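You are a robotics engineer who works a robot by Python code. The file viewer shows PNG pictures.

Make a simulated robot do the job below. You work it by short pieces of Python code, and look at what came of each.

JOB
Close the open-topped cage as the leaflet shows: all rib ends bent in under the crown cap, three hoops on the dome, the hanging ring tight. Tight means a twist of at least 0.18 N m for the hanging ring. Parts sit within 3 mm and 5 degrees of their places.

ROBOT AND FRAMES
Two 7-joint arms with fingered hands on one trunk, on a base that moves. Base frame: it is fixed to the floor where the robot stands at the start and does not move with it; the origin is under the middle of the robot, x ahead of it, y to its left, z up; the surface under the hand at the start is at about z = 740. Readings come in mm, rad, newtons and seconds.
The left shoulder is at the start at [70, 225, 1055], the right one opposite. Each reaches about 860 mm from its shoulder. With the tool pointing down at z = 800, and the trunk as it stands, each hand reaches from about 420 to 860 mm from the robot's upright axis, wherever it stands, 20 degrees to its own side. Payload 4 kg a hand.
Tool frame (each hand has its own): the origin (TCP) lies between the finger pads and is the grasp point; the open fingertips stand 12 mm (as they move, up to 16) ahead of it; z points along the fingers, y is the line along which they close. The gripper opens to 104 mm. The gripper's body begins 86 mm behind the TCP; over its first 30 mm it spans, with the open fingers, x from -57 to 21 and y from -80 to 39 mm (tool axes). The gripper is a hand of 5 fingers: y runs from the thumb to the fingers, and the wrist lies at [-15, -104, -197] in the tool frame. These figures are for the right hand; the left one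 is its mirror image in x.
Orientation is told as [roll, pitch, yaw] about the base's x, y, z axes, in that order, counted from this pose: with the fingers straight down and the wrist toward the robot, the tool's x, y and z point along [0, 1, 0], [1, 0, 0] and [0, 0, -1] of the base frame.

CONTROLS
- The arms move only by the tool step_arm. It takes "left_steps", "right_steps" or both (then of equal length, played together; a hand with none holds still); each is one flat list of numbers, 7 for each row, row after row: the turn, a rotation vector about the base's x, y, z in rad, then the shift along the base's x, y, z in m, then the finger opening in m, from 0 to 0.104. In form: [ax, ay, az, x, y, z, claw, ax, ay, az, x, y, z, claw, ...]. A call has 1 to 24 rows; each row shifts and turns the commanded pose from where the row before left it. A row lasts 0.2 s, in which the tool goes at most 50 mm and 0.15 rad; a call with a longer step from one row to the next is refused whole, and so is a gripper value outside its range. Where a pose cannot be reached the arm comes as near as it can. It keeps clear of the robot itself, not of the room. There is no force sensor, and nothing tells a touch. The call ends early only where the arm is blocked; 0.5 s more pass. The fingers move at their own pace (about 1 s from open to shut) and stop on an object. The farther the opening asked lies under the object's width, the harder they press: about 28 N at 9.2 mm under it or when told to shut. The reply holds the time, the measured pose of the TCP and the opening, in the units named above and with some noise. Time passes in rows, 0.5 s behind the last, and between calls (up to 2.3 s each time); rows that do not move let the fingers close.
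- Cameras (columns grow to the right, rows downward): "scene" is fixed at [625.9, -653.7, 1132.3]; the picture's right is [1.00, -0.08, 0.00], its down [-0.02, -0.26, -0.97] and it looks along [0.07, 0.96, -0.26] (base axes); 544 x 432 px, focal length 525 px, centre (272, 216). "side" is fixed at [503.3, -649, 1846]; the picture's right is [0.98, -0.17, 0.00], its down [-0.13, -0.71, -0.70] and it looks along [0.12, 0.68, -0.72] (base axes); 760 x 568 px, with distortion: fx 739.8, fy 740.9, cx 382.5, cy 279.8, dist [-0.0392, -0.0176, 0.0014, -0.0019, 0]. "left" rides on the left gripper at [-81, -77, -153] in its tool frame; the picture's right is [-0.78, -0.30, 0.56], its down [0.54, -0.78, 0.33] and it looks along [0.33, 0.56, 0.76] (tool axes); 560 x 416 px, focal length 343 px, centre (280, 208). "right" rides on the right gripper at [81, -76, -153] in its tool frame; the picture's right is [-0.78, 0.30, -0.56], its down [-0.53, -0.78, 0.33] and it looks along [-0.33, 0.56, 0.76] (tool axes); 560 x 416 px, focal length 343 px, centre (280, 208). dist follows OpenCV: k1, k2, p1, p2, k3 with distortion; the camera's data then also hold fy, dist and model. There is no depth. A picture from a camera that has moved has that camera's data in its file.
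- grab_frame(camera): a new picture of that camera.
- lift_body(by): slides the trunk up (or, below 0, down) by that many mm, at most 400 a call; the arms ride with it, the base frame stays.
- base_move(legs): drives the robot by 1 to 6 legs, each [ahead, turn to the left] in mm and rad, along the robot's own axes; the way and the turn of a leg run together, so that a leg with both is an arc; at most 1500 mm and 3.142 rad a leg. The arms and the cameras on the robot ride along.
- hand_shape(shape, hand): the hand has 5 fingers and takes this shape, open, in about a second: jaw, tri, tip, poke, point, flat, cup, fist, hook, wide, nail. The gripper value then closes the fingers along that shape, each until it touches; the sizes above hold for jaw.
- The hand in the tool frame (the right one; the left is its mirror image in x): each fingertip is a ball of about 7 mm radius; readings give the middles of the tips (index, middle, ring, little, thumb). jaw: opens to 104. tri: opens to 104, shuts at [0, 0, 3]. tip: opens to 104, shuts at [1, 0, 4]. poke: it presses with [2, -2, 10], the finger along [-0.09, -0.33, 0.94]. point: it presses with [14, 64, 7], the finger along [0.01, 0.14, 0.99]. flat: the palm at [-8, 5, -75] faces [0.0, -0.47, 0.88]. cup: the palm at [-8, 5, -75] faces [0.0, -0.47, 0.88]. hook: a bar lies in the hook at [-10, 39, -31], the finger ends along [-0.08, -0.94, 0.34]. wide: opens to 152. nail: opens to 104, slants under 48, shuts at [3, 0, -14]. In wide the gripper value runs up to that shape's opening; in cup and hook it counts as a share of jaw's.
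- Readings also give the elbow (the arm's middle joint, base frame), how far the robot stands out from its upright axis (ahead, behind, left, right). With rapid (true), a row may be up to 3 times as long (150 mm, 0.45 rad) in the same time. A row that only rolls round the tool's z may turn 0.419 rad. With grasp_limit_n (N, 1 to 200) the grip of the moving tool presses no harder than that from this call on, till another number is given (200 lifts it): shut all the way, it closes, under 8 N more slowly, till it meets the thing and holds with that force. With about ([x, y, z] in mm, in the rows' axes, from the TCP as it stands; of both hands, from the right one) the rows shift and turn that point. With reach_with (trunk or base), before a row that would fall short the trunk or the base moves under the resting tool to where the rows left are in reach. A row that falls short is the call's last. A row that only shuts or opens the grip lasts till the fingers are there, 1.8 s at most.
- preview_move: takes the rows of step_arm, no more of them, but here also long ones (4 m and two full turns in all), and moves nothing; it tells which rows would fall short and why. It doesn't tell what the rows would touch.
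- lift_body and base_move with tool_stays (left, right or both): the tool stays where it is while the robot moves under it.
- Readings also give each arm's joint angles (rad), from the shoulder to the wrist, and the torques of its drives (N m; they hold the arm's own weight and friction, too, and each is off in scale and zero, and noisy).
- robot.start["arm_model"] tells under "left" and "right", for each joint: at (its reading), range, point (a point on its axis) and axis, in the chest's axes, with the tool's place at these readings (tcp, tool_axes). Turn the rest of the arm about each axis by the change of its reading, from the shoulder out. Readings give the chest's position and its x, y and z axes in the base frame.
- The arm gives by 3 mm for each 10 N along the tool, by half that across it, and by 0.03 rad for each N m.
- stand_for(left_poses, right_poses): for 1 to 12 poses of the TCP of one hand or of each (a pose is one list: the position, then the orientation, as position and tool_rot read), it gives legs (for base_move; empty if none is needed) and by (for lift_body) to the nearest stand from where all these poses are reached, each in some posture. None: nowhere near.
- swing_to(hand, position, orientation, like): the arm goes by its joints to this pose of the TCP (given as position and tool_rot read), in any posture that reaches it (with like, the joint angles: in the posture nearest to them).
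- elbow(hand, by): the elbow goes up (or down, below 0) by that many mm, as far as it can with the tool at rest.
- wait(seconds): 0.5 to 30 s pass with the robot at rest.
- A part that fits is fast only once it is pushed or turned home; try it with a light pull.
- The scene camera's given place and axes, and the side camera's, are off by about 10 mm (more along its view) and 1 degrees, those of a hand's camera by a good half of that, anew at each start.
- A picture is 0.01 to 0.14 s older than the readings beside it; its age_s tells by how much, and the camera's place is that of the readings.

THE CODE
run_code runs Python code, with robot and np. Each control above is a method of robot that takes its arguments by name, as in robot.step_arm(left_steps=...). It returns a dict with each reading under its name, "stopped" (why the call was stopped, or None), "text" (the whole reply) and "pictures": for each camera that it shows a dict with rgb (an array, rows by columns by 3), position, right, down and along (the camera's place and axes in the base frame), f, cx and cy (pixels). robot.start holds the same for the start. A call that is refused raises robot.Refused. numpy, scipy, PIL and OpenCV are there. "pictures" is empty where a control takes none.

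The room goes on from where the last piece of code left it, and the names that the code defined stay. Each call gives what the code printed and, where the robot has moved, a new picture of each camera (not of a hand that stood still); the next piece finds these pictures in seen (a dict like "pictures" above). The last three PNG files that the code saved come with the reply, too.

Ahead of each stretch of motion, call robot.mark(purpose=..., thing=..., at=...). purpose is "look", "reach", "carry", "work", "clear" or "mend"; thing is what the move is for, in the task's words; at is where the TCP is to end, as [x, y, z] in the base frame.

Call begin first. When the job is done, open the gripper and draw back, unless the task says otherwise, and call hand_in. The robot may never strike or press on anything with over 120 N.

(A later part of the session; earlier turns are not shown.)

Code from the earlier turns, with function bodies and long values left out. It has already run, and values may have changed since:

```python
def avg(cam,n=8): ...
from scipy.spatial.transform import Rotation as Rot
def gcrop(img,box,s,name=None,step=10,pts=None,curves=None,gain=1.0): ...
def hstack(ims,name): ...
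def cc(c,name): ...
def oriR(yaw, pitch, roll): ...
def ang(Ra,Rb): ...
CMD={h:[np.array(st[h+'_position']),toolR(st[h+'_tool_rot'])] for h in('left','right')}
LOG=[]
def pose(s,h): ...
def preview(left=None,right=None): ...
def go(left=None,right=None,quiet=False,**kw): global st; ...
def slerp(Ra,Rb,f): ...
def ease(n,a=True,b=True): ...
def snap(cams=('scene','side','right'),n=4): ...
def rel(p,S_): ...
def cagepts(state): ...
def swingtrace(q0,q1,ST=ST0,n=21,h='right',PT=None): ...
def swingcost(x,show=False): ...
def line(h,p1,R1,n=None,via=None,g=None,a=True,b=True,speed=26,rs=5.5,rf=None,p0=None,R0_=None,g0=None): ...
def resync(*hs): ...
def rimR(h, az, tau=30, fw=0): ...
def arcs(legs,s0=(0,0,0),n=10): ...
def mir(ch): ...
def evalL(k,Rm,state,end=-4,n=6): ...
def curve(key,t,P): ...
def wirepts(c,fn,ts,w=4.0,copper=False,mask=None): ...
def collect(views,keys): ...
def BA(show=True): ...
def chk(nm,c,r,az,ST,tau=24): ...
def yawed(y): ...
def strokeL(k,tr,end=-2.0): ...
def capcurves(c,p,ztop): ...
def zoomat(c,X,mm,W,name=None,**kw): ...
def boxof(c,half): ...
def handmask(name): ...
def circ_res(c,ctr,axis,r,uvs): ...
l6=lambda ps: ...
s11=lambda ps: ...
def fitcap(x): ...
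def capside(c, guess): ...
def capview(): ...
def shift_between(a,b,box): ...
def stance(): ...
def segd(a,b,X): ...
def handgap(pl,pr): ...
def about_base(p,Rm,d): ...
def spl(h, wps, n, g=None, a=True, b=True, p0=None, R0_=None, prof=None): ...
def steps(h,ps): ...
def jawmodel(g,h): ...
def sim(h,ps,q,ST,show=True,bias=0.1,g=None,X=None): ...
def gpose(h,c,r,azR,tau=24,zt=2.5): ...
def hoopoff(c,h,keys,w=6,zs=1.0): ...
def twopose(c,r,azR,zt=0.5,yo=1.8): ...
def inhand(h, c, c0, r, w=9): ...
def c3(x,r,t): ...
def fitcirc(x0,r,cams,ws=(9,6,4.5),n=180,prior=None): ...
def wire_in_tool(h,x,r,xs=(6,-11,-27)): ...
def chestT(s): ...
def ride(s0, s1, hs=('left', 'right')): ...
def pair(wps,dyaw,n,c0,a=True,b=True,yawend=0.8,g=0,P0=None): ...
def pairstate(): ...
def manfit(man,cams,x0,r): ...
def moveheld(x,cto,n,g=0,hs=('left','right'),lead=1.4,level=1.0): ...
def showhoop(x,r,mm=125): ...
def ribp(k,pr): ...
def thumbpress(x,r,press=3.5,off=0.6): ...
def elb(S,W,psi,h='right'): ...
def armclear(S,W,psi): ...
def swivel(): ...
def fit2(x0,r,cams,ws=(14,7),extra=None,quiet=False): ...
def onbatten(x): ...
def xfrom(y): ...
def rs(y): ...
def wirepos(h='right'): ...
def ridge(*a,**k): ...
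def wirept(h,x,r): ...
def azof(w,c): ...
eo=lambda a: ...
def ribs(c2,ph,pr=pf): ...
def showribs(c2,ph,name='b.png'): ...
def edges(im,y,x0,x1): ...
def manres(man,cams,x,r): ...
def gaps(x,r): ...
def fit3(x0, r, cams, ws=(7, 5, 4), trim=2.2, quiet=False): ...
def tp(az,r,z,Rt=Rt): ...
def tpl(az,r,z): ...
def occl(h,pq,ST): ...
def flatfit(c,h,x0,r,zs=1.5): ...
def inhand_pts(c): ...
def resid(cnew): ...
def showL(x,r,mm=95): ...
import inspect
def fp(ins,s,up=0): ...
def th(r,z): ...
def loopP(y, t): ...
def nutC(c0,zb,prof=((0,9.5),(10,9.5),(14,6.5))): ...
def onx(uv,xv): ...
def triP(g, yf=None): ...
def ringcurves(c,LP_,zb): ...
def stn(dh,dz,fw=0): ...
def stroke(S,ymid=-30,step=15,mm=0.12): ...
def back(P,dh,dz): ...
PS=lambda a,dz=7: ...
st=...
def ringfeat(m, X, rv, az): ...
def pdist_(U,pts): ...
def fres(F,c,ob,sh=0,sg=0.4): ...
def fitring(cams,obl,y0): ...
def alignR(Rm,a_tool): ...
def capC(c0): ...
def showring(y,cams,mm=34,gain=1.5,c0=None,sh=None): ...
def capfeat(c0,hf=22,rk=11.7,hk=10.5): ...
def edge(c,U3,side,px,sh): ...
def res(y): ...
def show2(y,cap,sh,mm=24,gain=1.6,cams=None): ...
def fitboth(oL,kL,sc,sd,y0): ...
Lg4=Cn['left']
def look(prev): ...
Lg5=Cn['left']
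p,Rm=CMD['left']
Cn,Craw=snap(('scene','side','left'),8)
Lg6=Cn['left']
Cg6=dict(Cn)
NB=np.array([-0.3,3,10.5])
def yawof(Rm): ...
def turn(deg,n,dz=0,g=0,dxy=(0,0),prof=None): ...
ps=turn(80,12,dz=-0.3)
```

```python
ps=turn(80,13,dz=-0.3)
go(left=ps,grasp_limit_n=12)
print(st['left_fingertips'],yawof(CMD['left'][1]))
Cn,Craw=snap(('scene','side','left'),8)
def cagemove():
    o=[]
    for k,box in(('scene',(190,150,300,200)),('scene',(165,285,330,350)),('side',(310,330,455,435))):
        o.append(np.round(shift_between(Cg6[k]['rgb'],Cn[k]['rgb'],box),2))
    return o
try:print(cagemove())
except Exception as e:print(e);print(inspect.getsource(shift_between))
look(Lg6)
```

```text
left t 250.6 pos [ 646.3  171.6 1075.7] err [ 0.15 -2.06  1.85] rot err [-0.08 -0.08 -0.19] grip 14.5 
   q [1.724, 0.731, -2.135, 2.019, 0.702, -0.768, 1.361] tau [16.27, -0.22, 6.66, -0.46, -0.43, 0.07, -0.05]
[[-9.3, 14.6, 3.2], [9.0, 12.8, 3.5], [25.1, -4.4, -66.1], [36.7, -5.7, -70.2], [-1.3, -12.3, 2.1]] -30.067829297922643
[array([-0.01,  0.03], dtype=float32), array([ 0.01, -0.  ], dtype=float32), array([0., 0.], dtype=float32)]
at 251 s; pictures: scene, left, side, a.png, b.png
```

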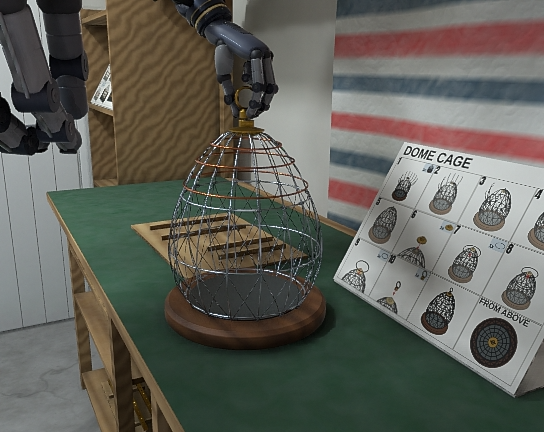

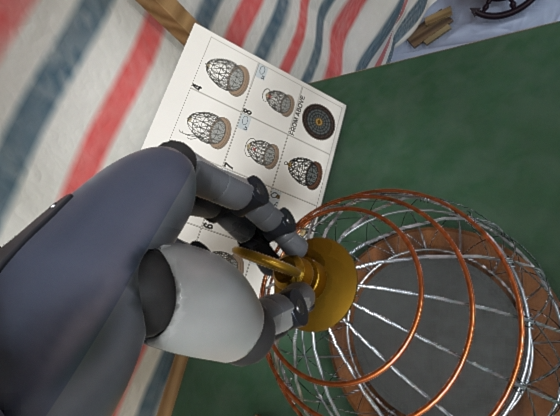

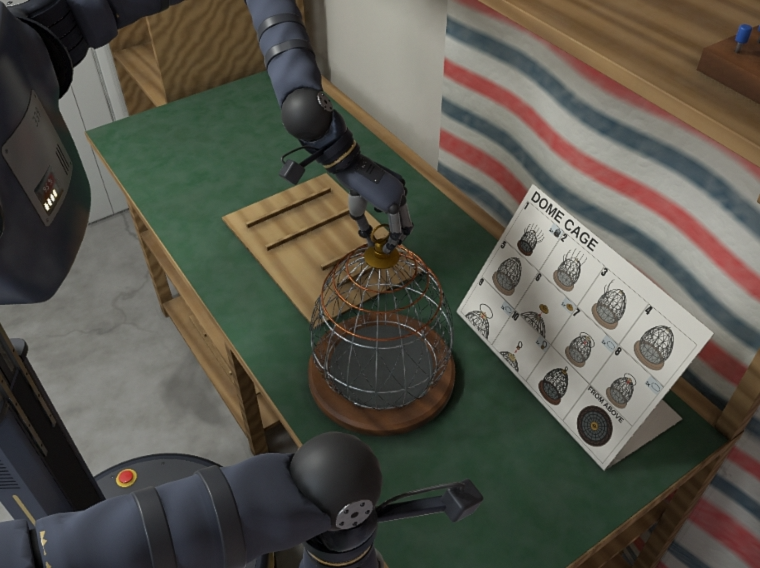

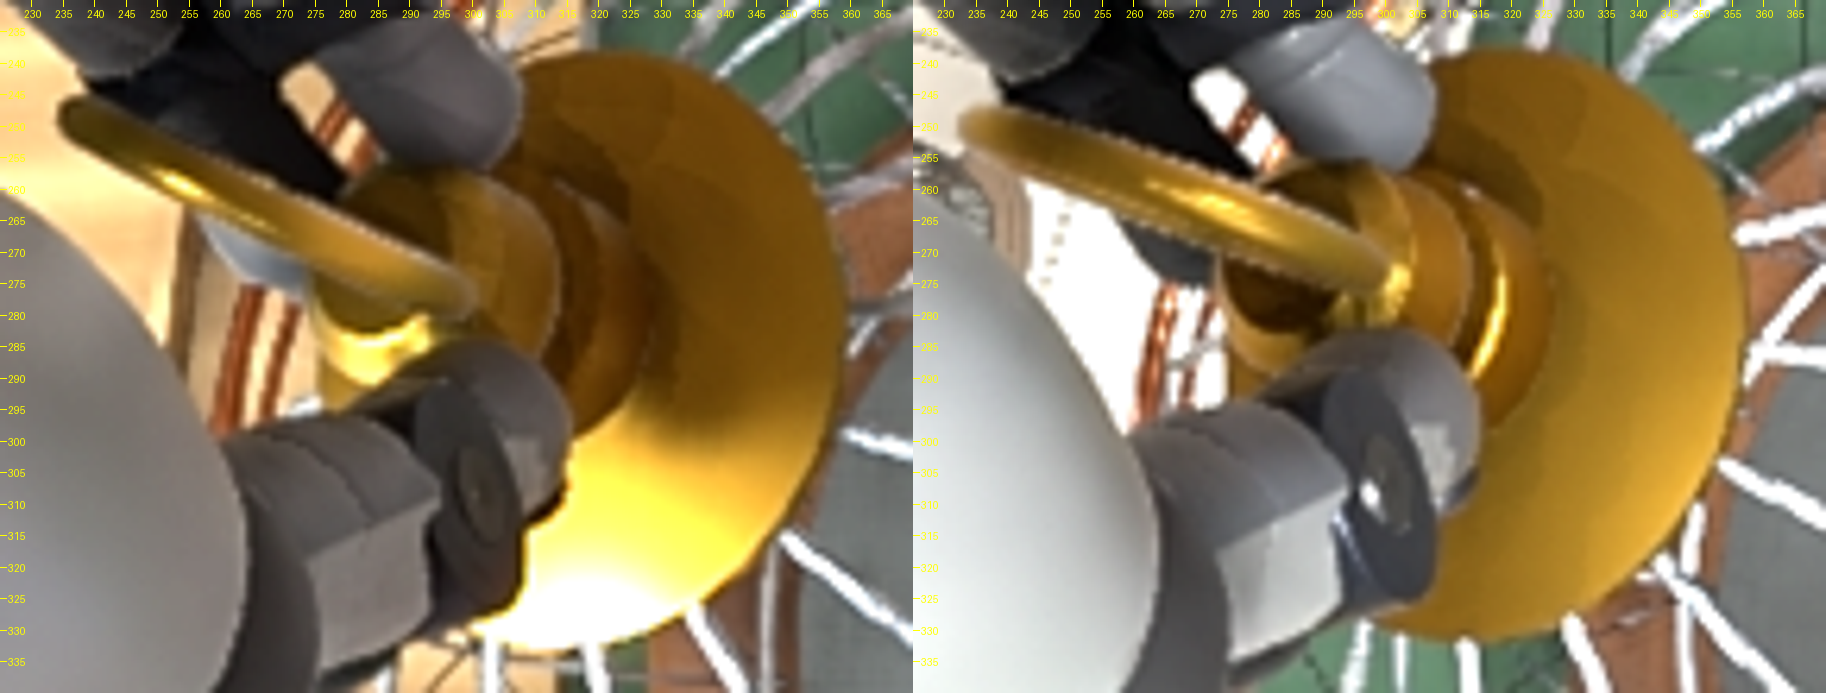

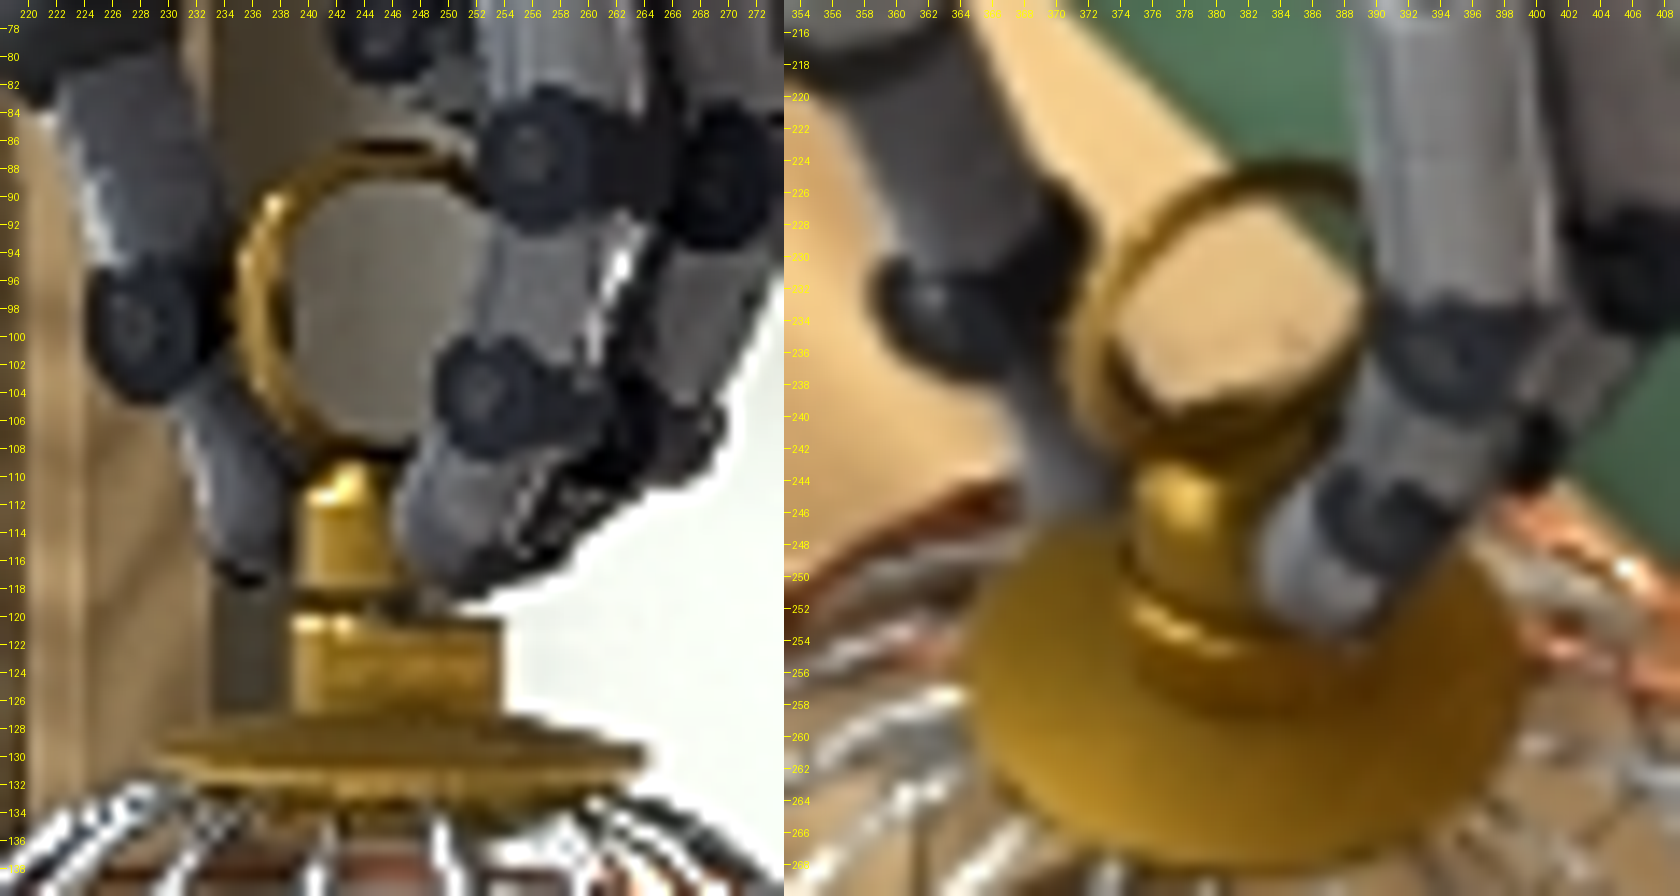

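```python
Lg7=Cn['left']
ps=turn(85,14,dz=-0.5,dxy=(0,-0.7));print(preview(left=ps))
go(left=ps)
print(st['left_fingertips'],yawof(CMD['left'][1]),st["left joints allow a turn about the tool's z of"])
Cn,Craw=snap(('scene','side','left'),8)
print(cagemove());look(Lg7)
```

```text
every row is in reach
left t 253.8 pos [ 649.9  172.4 1076.3] err [-0.93 -1.36  2.95] rot err [-0.24  0.28 -0.28] grip 14.6 
   q [1.473, 0.63, -1.773, 1.363, 2.269, -1.107, -1.41] tau [18.77, 0.76, 6.8, -0.84, 0.35, 0.03, 0.03]
[[-9.3, 14.6, 3.2], [9.3, 13.7, 3.8], [25.1, -4.4, -66.1], [36.7, -5.7, -70.2], [-0.2, -12.5, 1.5]] -115.06782929792267 [1.92, -0.873]
[array([-0.02,  0.01], dtype=float32), array([ 0.01, -0.  ], dtype=float32), array([-0.01, -0.  ], dtype=float32)]
at 254 s; pictures: scene, left, side, a.png, b.png
```

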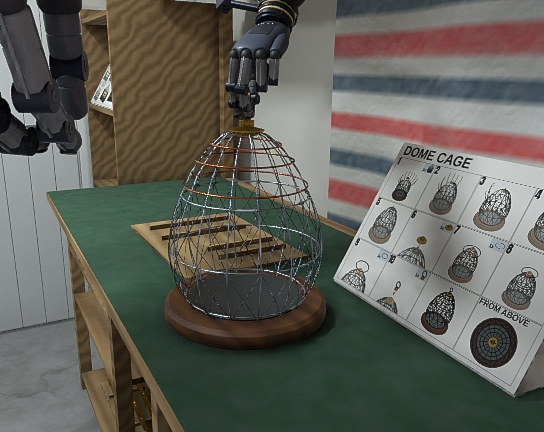

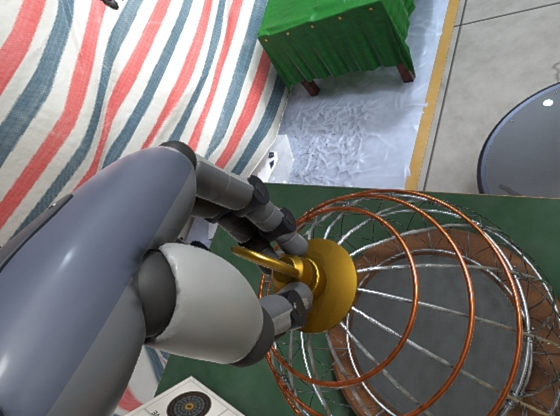

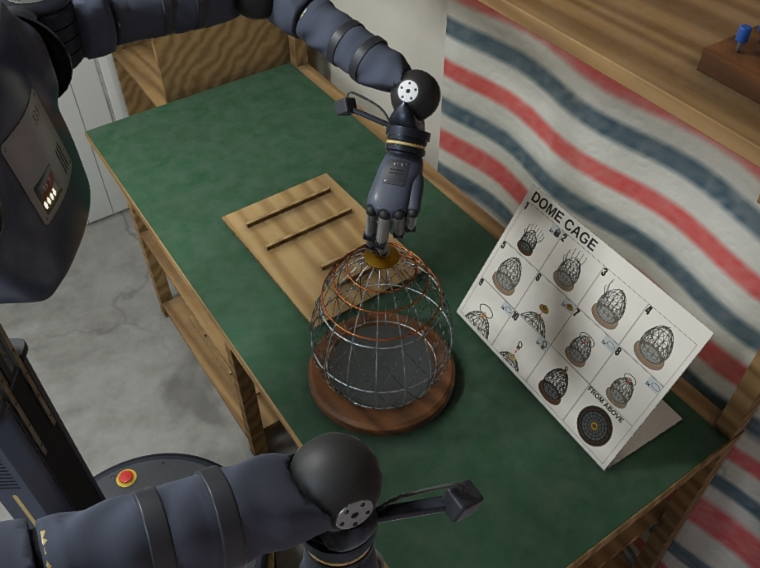

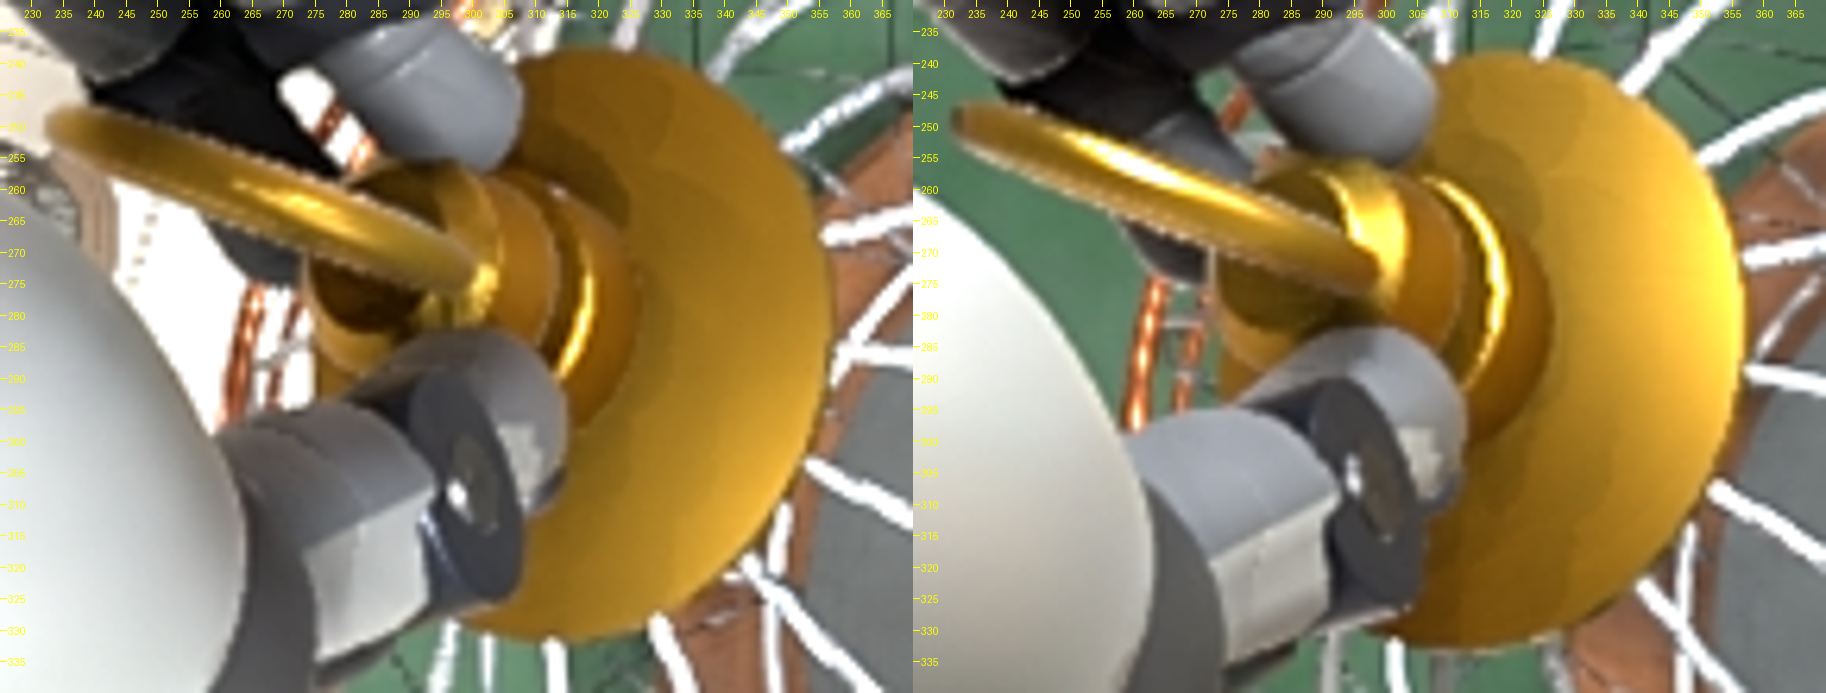

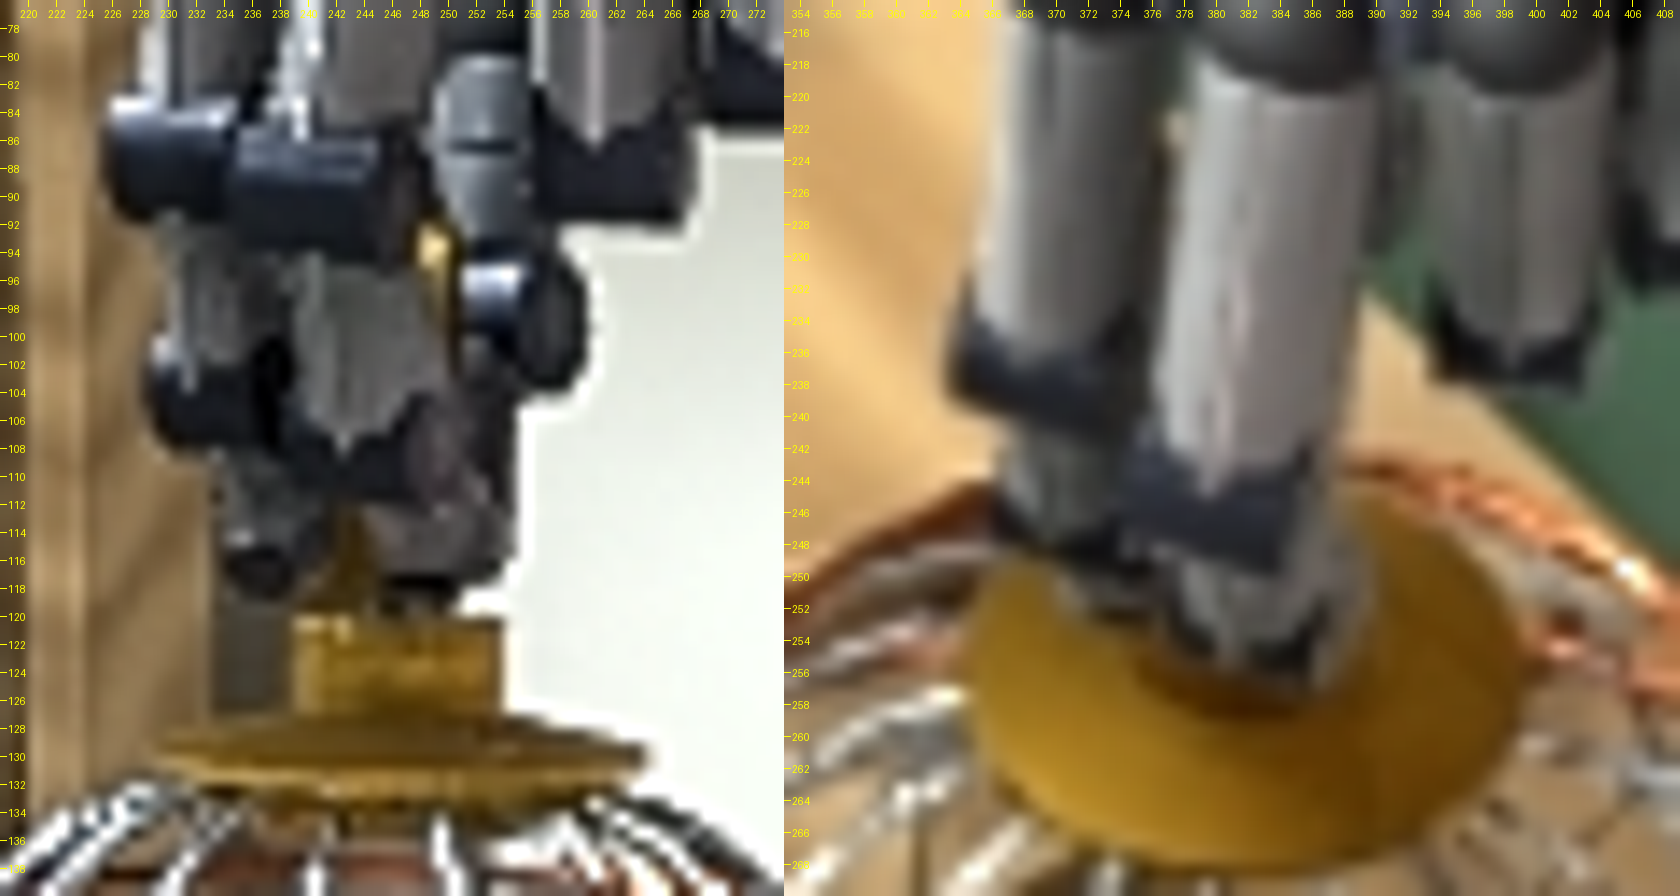

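```python
Lg8=Cn['left']
ps=turn(90,15,dz=-0.3,dxy=(-0.3,-0.3));print(preview(left=ps))
go(left=ps)
print(st['left_fingertips'],yawof(CMD['left'][1]),st["left joints allow a turn about the tool's z of"])
Cn,Craw=snap(('scene','side','left'),12)
print(cagemove());look(Lg8)
```

```text
every row is in reach
left t 257.2 pos [ 651.   168.4 1076.3] err [-0.58 -0.2   3.25] rot err [ 0.48  0.4  -0.25] grip 14.4 
   q [1.504, 0.11, -1.89, 0.871, 2.009, -1.925, -2.693] tau [22.3, -0.11, 5.29, -1.7, 0.33, -1.06, 0.01]
[[-9.3, 14.6, 3.2], [9.3, 13.7, 3.8], [25.1, -4.4, -66.1], [36.7, -5.7, -70.2], [-0.5, -12.0, 1.4]] 154.93217070207737 [0.349, -2.443]
[array([-0.  , -0.01], dtype=float32), array([ 0.01, -0.01], dtype=float32), array([-0.01, -0.  ], dtype=float32)]
at 257 s; pictures: scene, left, side, a.png, b.png
```

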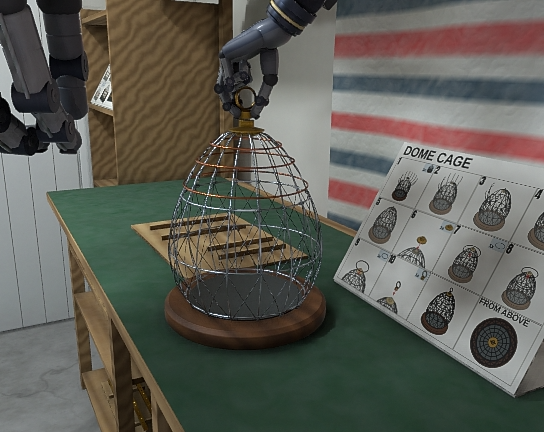

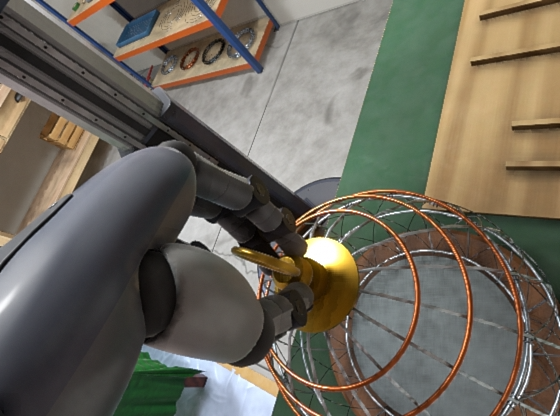

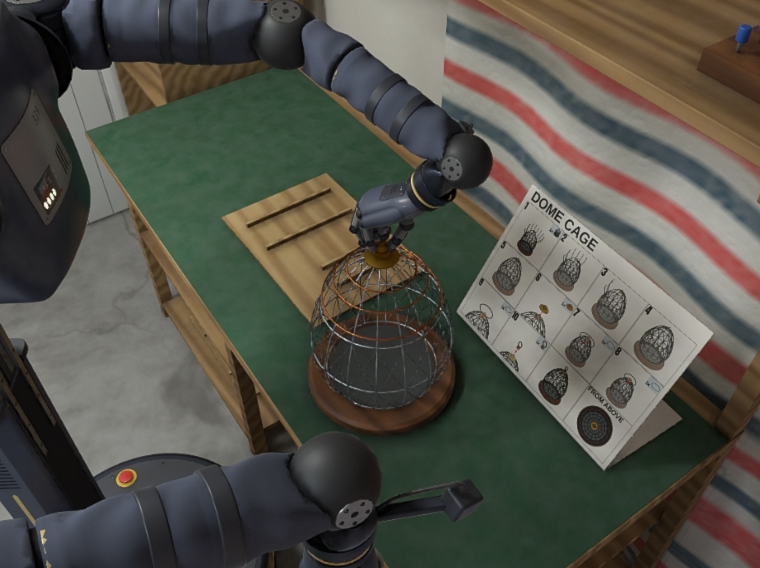

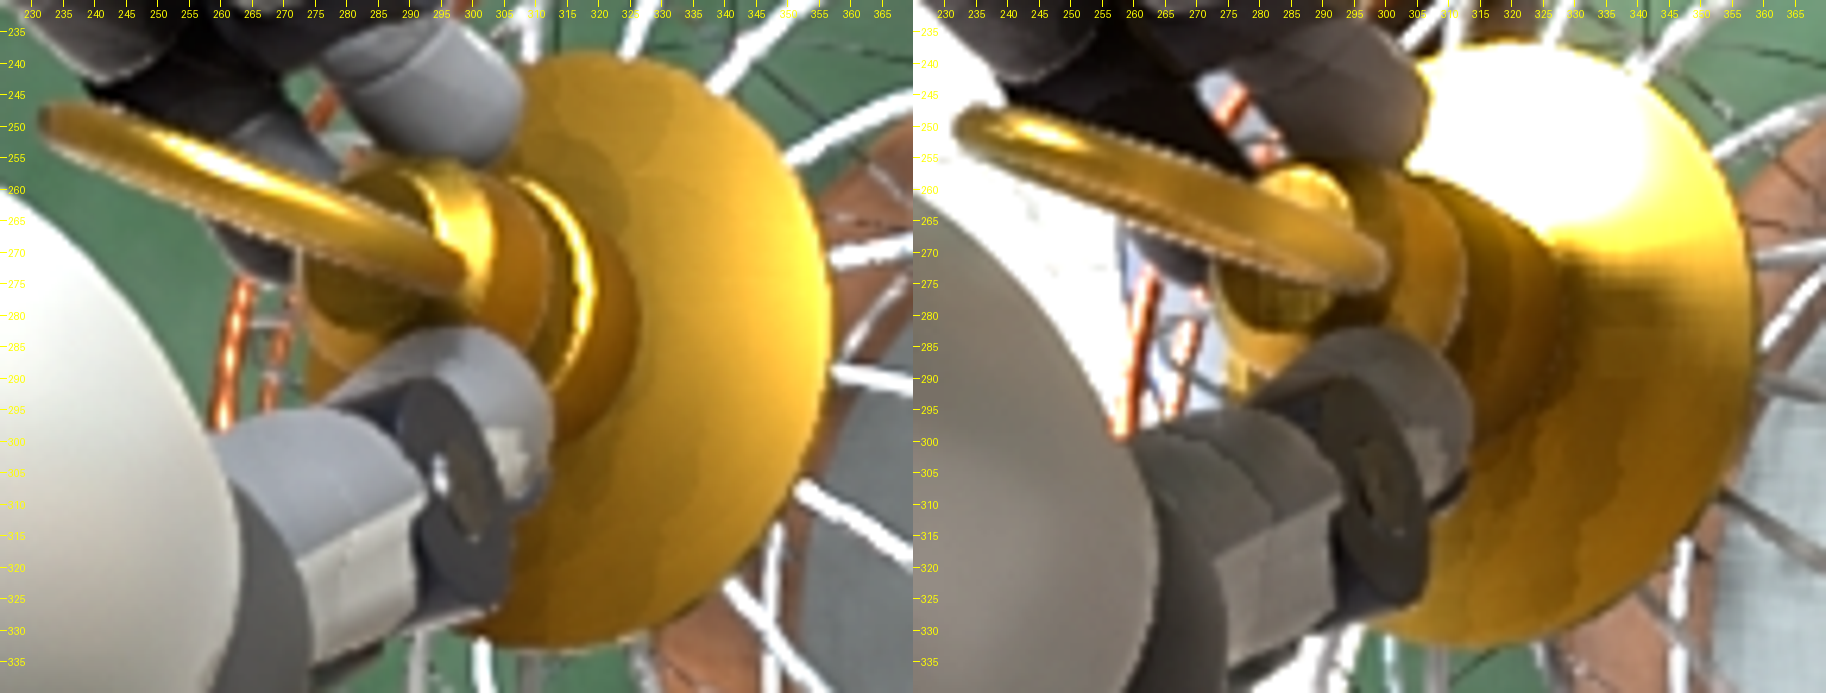

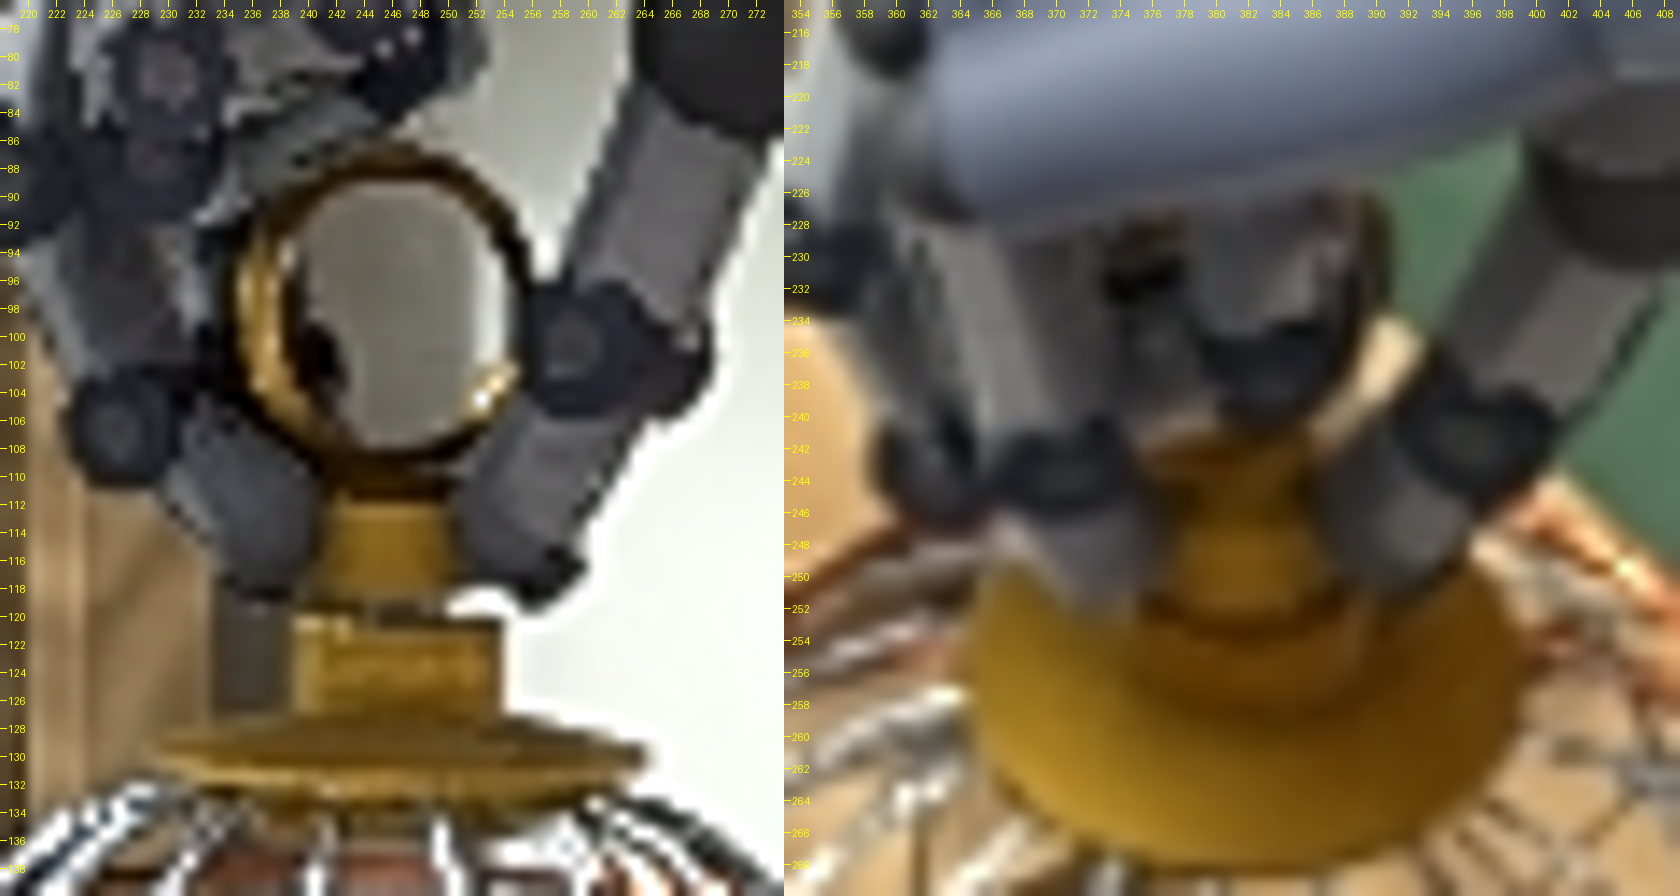

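```python
print([(s_['time'],list(s_['pictures'].keys())) for s_ in LOG[-5:]])
A=LOG[-3]['pictures']['scene']['rgb'].astype(float) if LOG[-3]['pictures'] else None
B=Cn['scene']['rgb'].astype(float)
np.set_printoptions(linewidth=220)
for nm,I in(('0',Cg6['scene']['rgb'].astype(float)),('80',A),('255',B)):
    if I is None:continue
    print(nm,'top  B',I[83:94,244:248,2].mean(1).round())
    print(nm,'bot  B',I[104:112,244:248,2].mean(1).round())
    print(nm,'nut  R',I[108:123,244:246,0].mean(1).round())
if A is not None:hstack([gcrop(A,(228,80,264,130),20,None,step=2,gain=1.6),gcrop(B,(228,80,264,130),20,None,step=2,gain=1.6)],'a.png')
```

```text
[(247.1, []), (247.8, []), (250.6, []), (253.8, []), (257.2, [])]
0 top  B [53. 56. 58. 42. 33. 28. 29. 27. 28. 25. 25.]
0 bot  B [23. 24. 25. 22.  9. 18. 15. 18.]
0 nut  R [28. 46. 46. 50. 50. 54. 54. 55. 53. 52. 40. 48. 68. 84. 82.]
255 top  B [20. 50. 56. 29. 14.  4. 74. 65. 63. 63. 63.]
255 bot  B [62. 61. 64. 60.  4.  4.  1.  0.]
255 nut  R [ 24.  26.  34.  36. 100.  90.  91.  88.  86.  84.  78.  53.  54.  86.  83.]
at 257 s; pictures: none, as the robot has not moved
```

```python
Sref255=Cn['scene'];Lg9=Cn['left']
p,Rm=CMD['left'];pa,Ra=pose(st,'left')
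axc=(p+Rm@NB);axm=pa+Ra@NB;print(axc,axm)
AXS=np.array([648.3,170.0])   # stud axis in the left hand's readings (mean over the stroke)
print([ (pose(s_,'left')[0]+pose(s_,'left')[1]@NB).round(1) for s_ in LOG[-4:]])
zT=1074.6
y0=-205;Rv=oriR(y0,0,0);pc=np.r_[AXS,zT+0.8]
ps=[(p+[0,0,1.5],Rm,50),((p+pc)/2+[0,0,.7],slerp(Rm,Rv,.5),50),(pc,Rv,50)]
ps+=[(pc,oriR(y0+283*f,0,0),50) for f in ease(18)]
print(max(ang(ps[i][1],ps[i+1][1]) for i in range(len(ps)-1)));print(preview(left=ps))
o=sim('left',ps,np.array(st['left_joint angles']),stance(),show=False,g=50)
```

```text
[ 648.63  170.51 1062.7 ] [ 647.98  170.4  1065.99]
[array([ 649.3,  171. , 1066.8]), array([ 649.1,  169.4, 1065.4]), array([ 647.9,  169.4, 1066. ]), array([ 648. ,  170.4, 1066. ])]
21.47406891869373
every row is in reach
left maxerr 0 min margin 0.11 hand [14, 15, 15, 15, 15, 15, 15, 15, 16, 15, 15, 15, 15, 15, 15, 16, 15, 16, 15, 15, 15] arm 175 q end [ 1.67  0.18 -2.06  1.5   1.48 -1.72  2.79] elb [ 542.  342. 1407.]
at 257 s; pictures: scene, side
```

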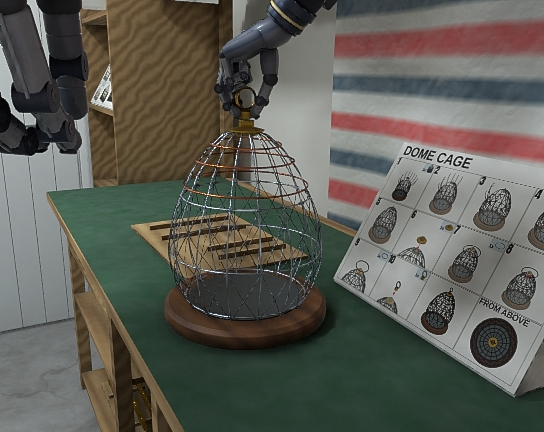

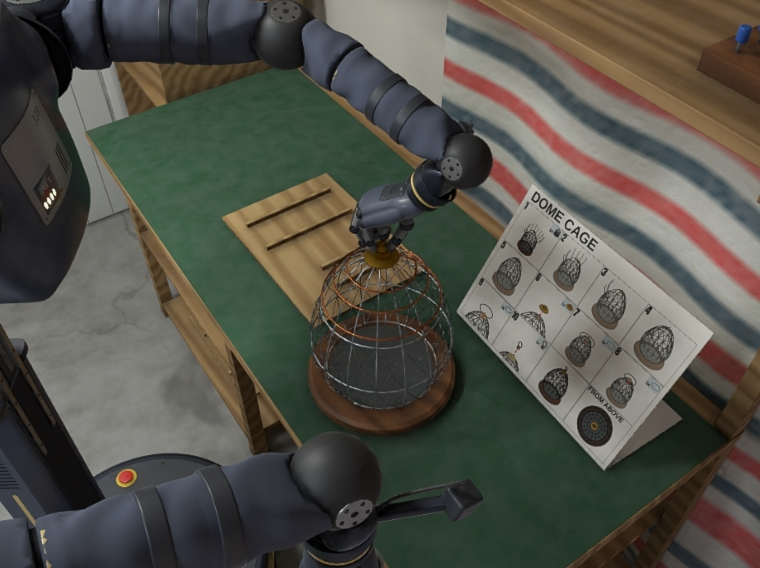

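```python
robot.mark(purpose='reach',thing='hanging ring',at=[648,167,1075])
go(left=ps)
print(st['left_fingertips'],yawof(CMD['left'][1]),st["left joints allow a turn about the tool's z of"])
Cn,Craw=snap(('scene','side','left'),12)
print(cagemove());look(Lg9)
```

```text
left t 262.4 pos [ 647.9  170.8 1078.7] err [-0.4  0.8  3.3] rot err [-0.02 -0.35 -0.02] grip 50.0 
   q [1.569, 0.23, -1.895, 1.511, 1.351, -1.854, 2.772] tau [18.15, -0.37, 6.61, -0.64, -0.12, -0.98, 0.06]
[[-8.8, 32.6, 4.0], [8.6, 32.5, 4.7], [25.0, -7.5, -55.7], [36.2, -8.5, -61.9], [-0.2, -33.5, 2.3]] 78.0 [2.269, -0.349]
[array([-0.02,  0.01], dtype=float32), array([ 0.01, -0.01], dtype=float32), array([-0., -0.], dtype=float32)]
at 262 s; pictures: scene, left, side, a.png, b.png
```

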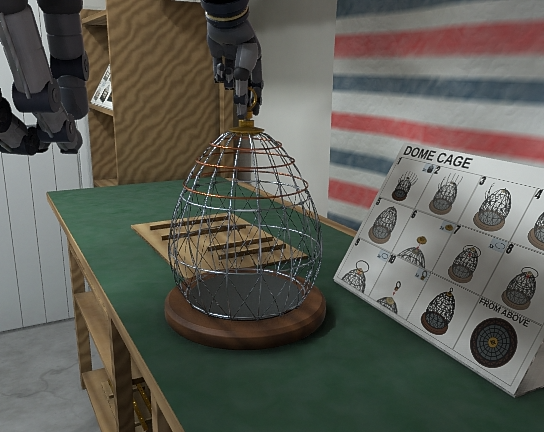

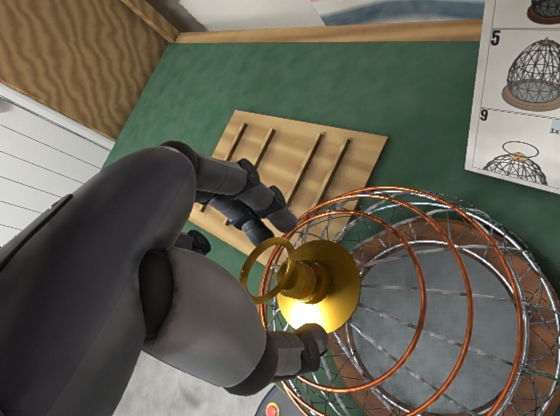

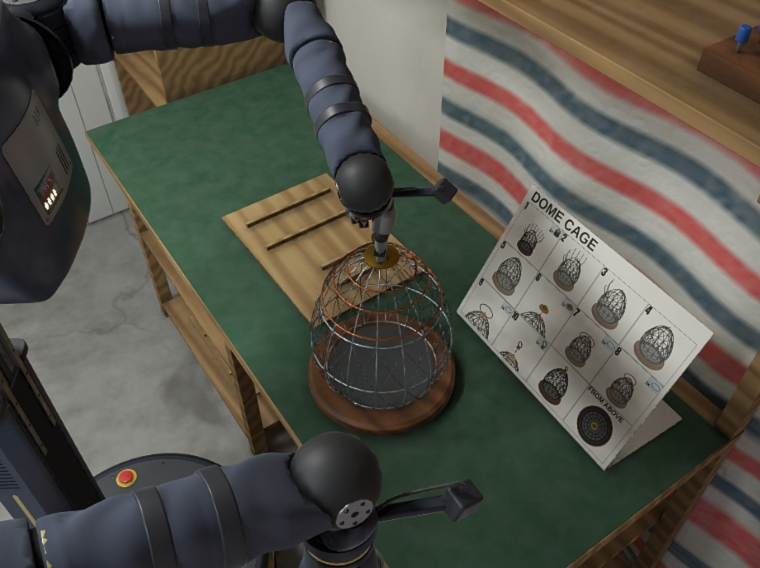

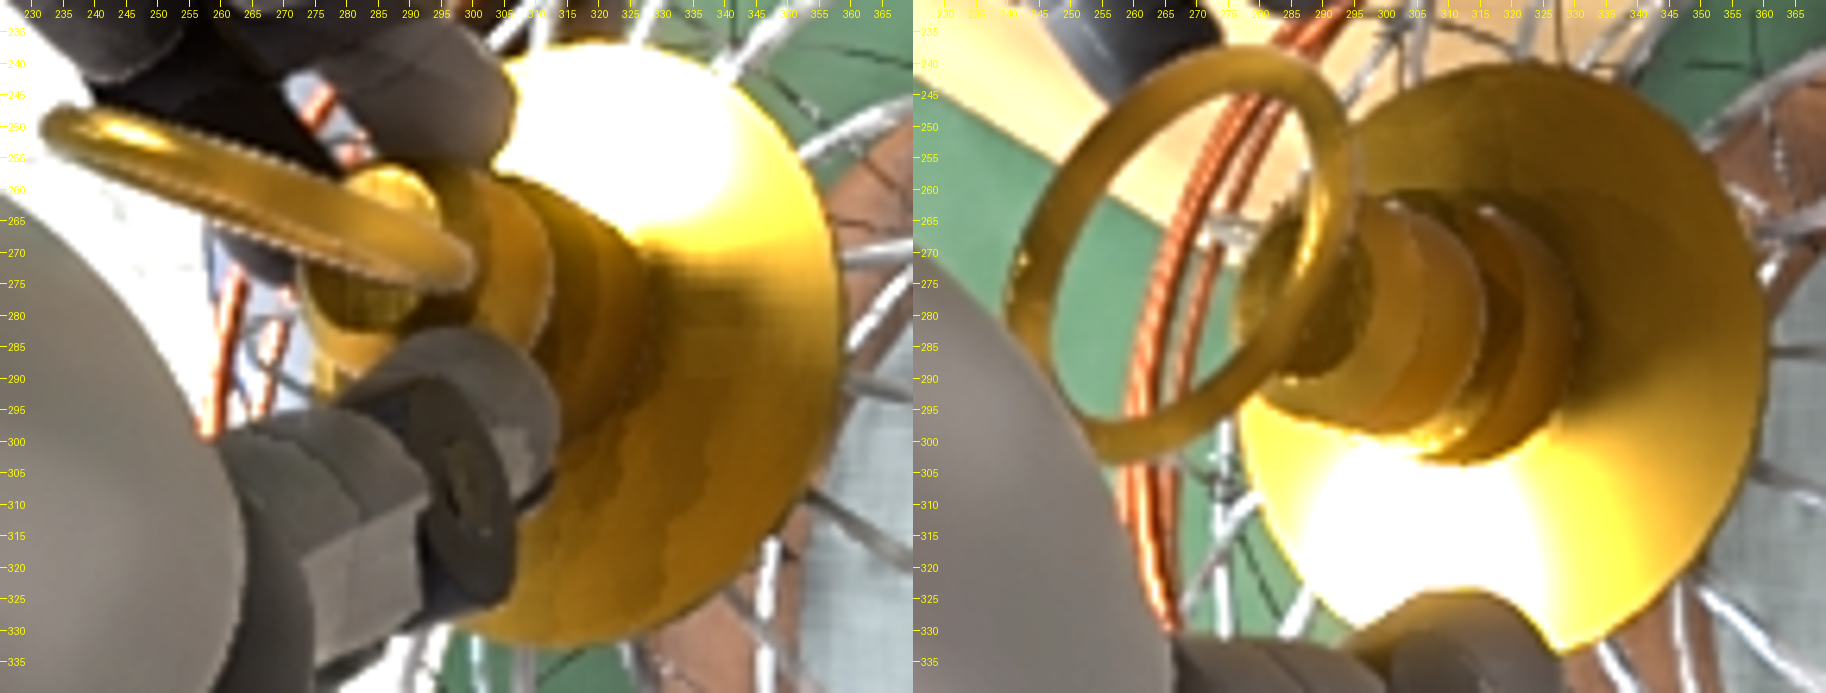

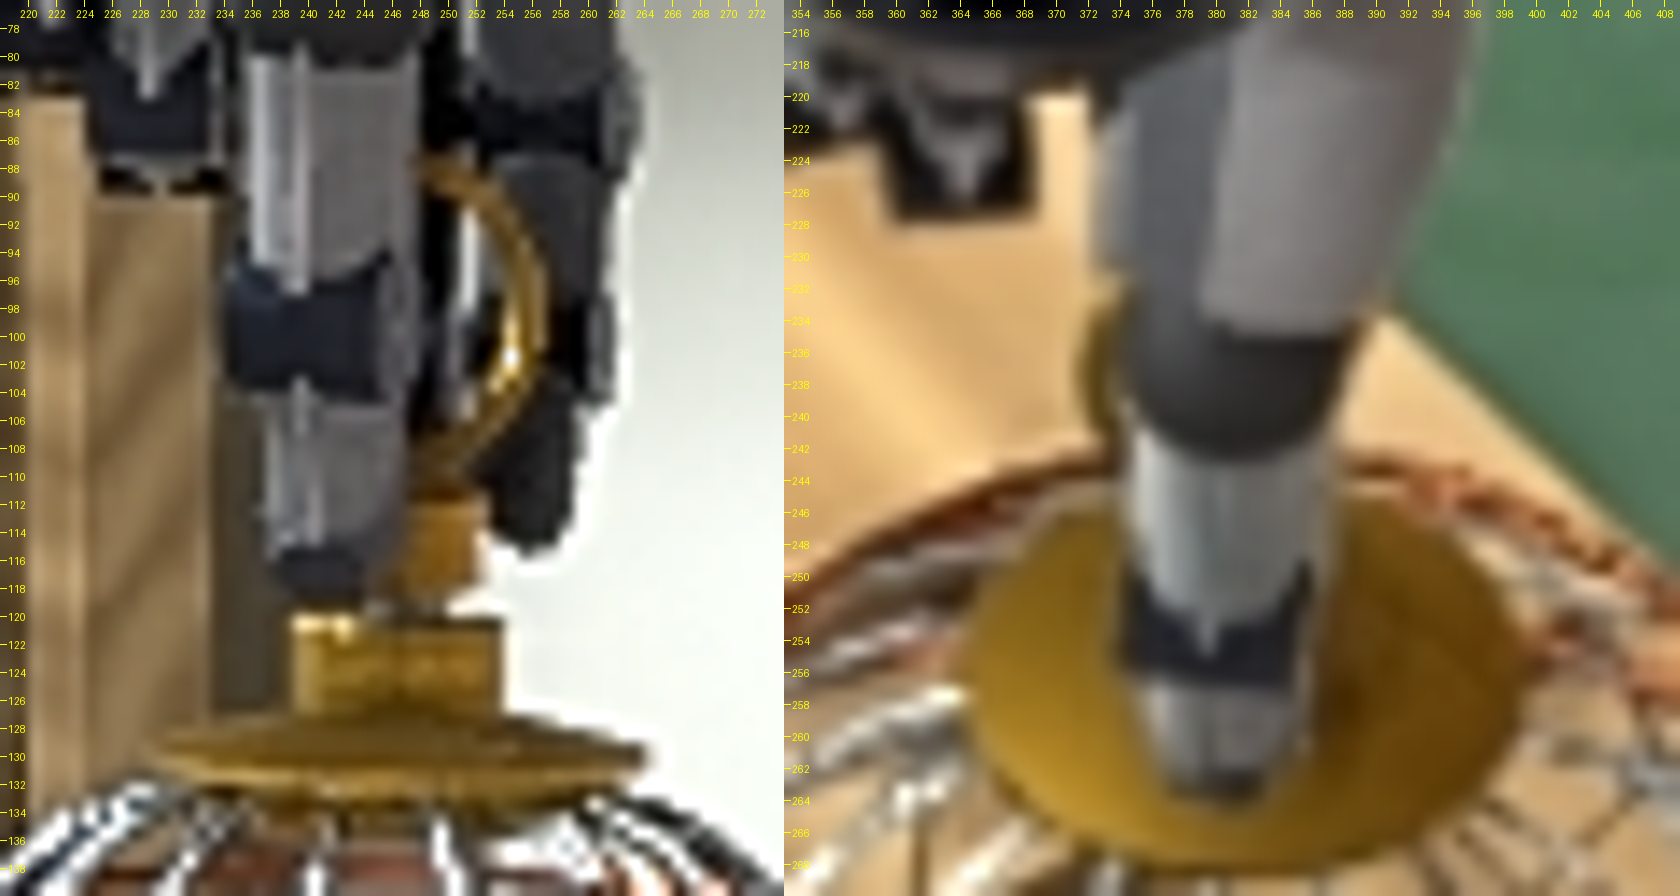

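```python
p,Rm=CMD['left'];Lopen=Cn['left']
pn=p+Rm@np.array([0.6,-3.2,2.6])
go(left=[((p+pn)/2,Rm,30),(pn,Rm,24),(pn,Rm,0),(pn,Rm,0)],grasp_limit_n=12)
print(st['left_fingertips'],'centre',pn+Rm@NB)
La=avg('left',3);La=cc(La,'left')
robot.mark(purpose='work',thing='hanging ring',at=[649,172,1075])
c0=pn+Rm@NB
ps=turn(140,21,dz=-0.3,dxy=np.clip(np.array([648.6,170.7])-c0[:2],-1.5,1.5));print(max(ang(ps[i][1],ps[i+1][1]) for i in range(len(ps)-1)),preview(left=ps))
hstack([gcrop(c_['rgb'],(225,230,370,340),6.3,None,step=5,gain=1.6) for c_ in(Lg9,La)],'c.png')
```

```text
left t 264.6 pos [ 647.5  166.7 1075.2] err [ 0.45 -0.29  2.4 ] rot err [ 0.12 -0.26 -0.02] grip 12.1 
   q [1.562, 0.222, -1.895, 1.504, 1.349, -1.852, 2.773] tau [19.09, -0.59, 6.48, -0.53, -0.28, -0.74, 0.05]
[[-7.9, 15.7, 4.6], [7.9, 13.9, 5.0], [25.0, -7.1, -59.6], [36.1, -7.9, -65.4], [0.4, -11.9, 3.5]] centre [ 647.96  169.87 1062.3 ]
9.133771849697952 every row is in reach
at 265 s; pictures: scene, left, side, c.png
```

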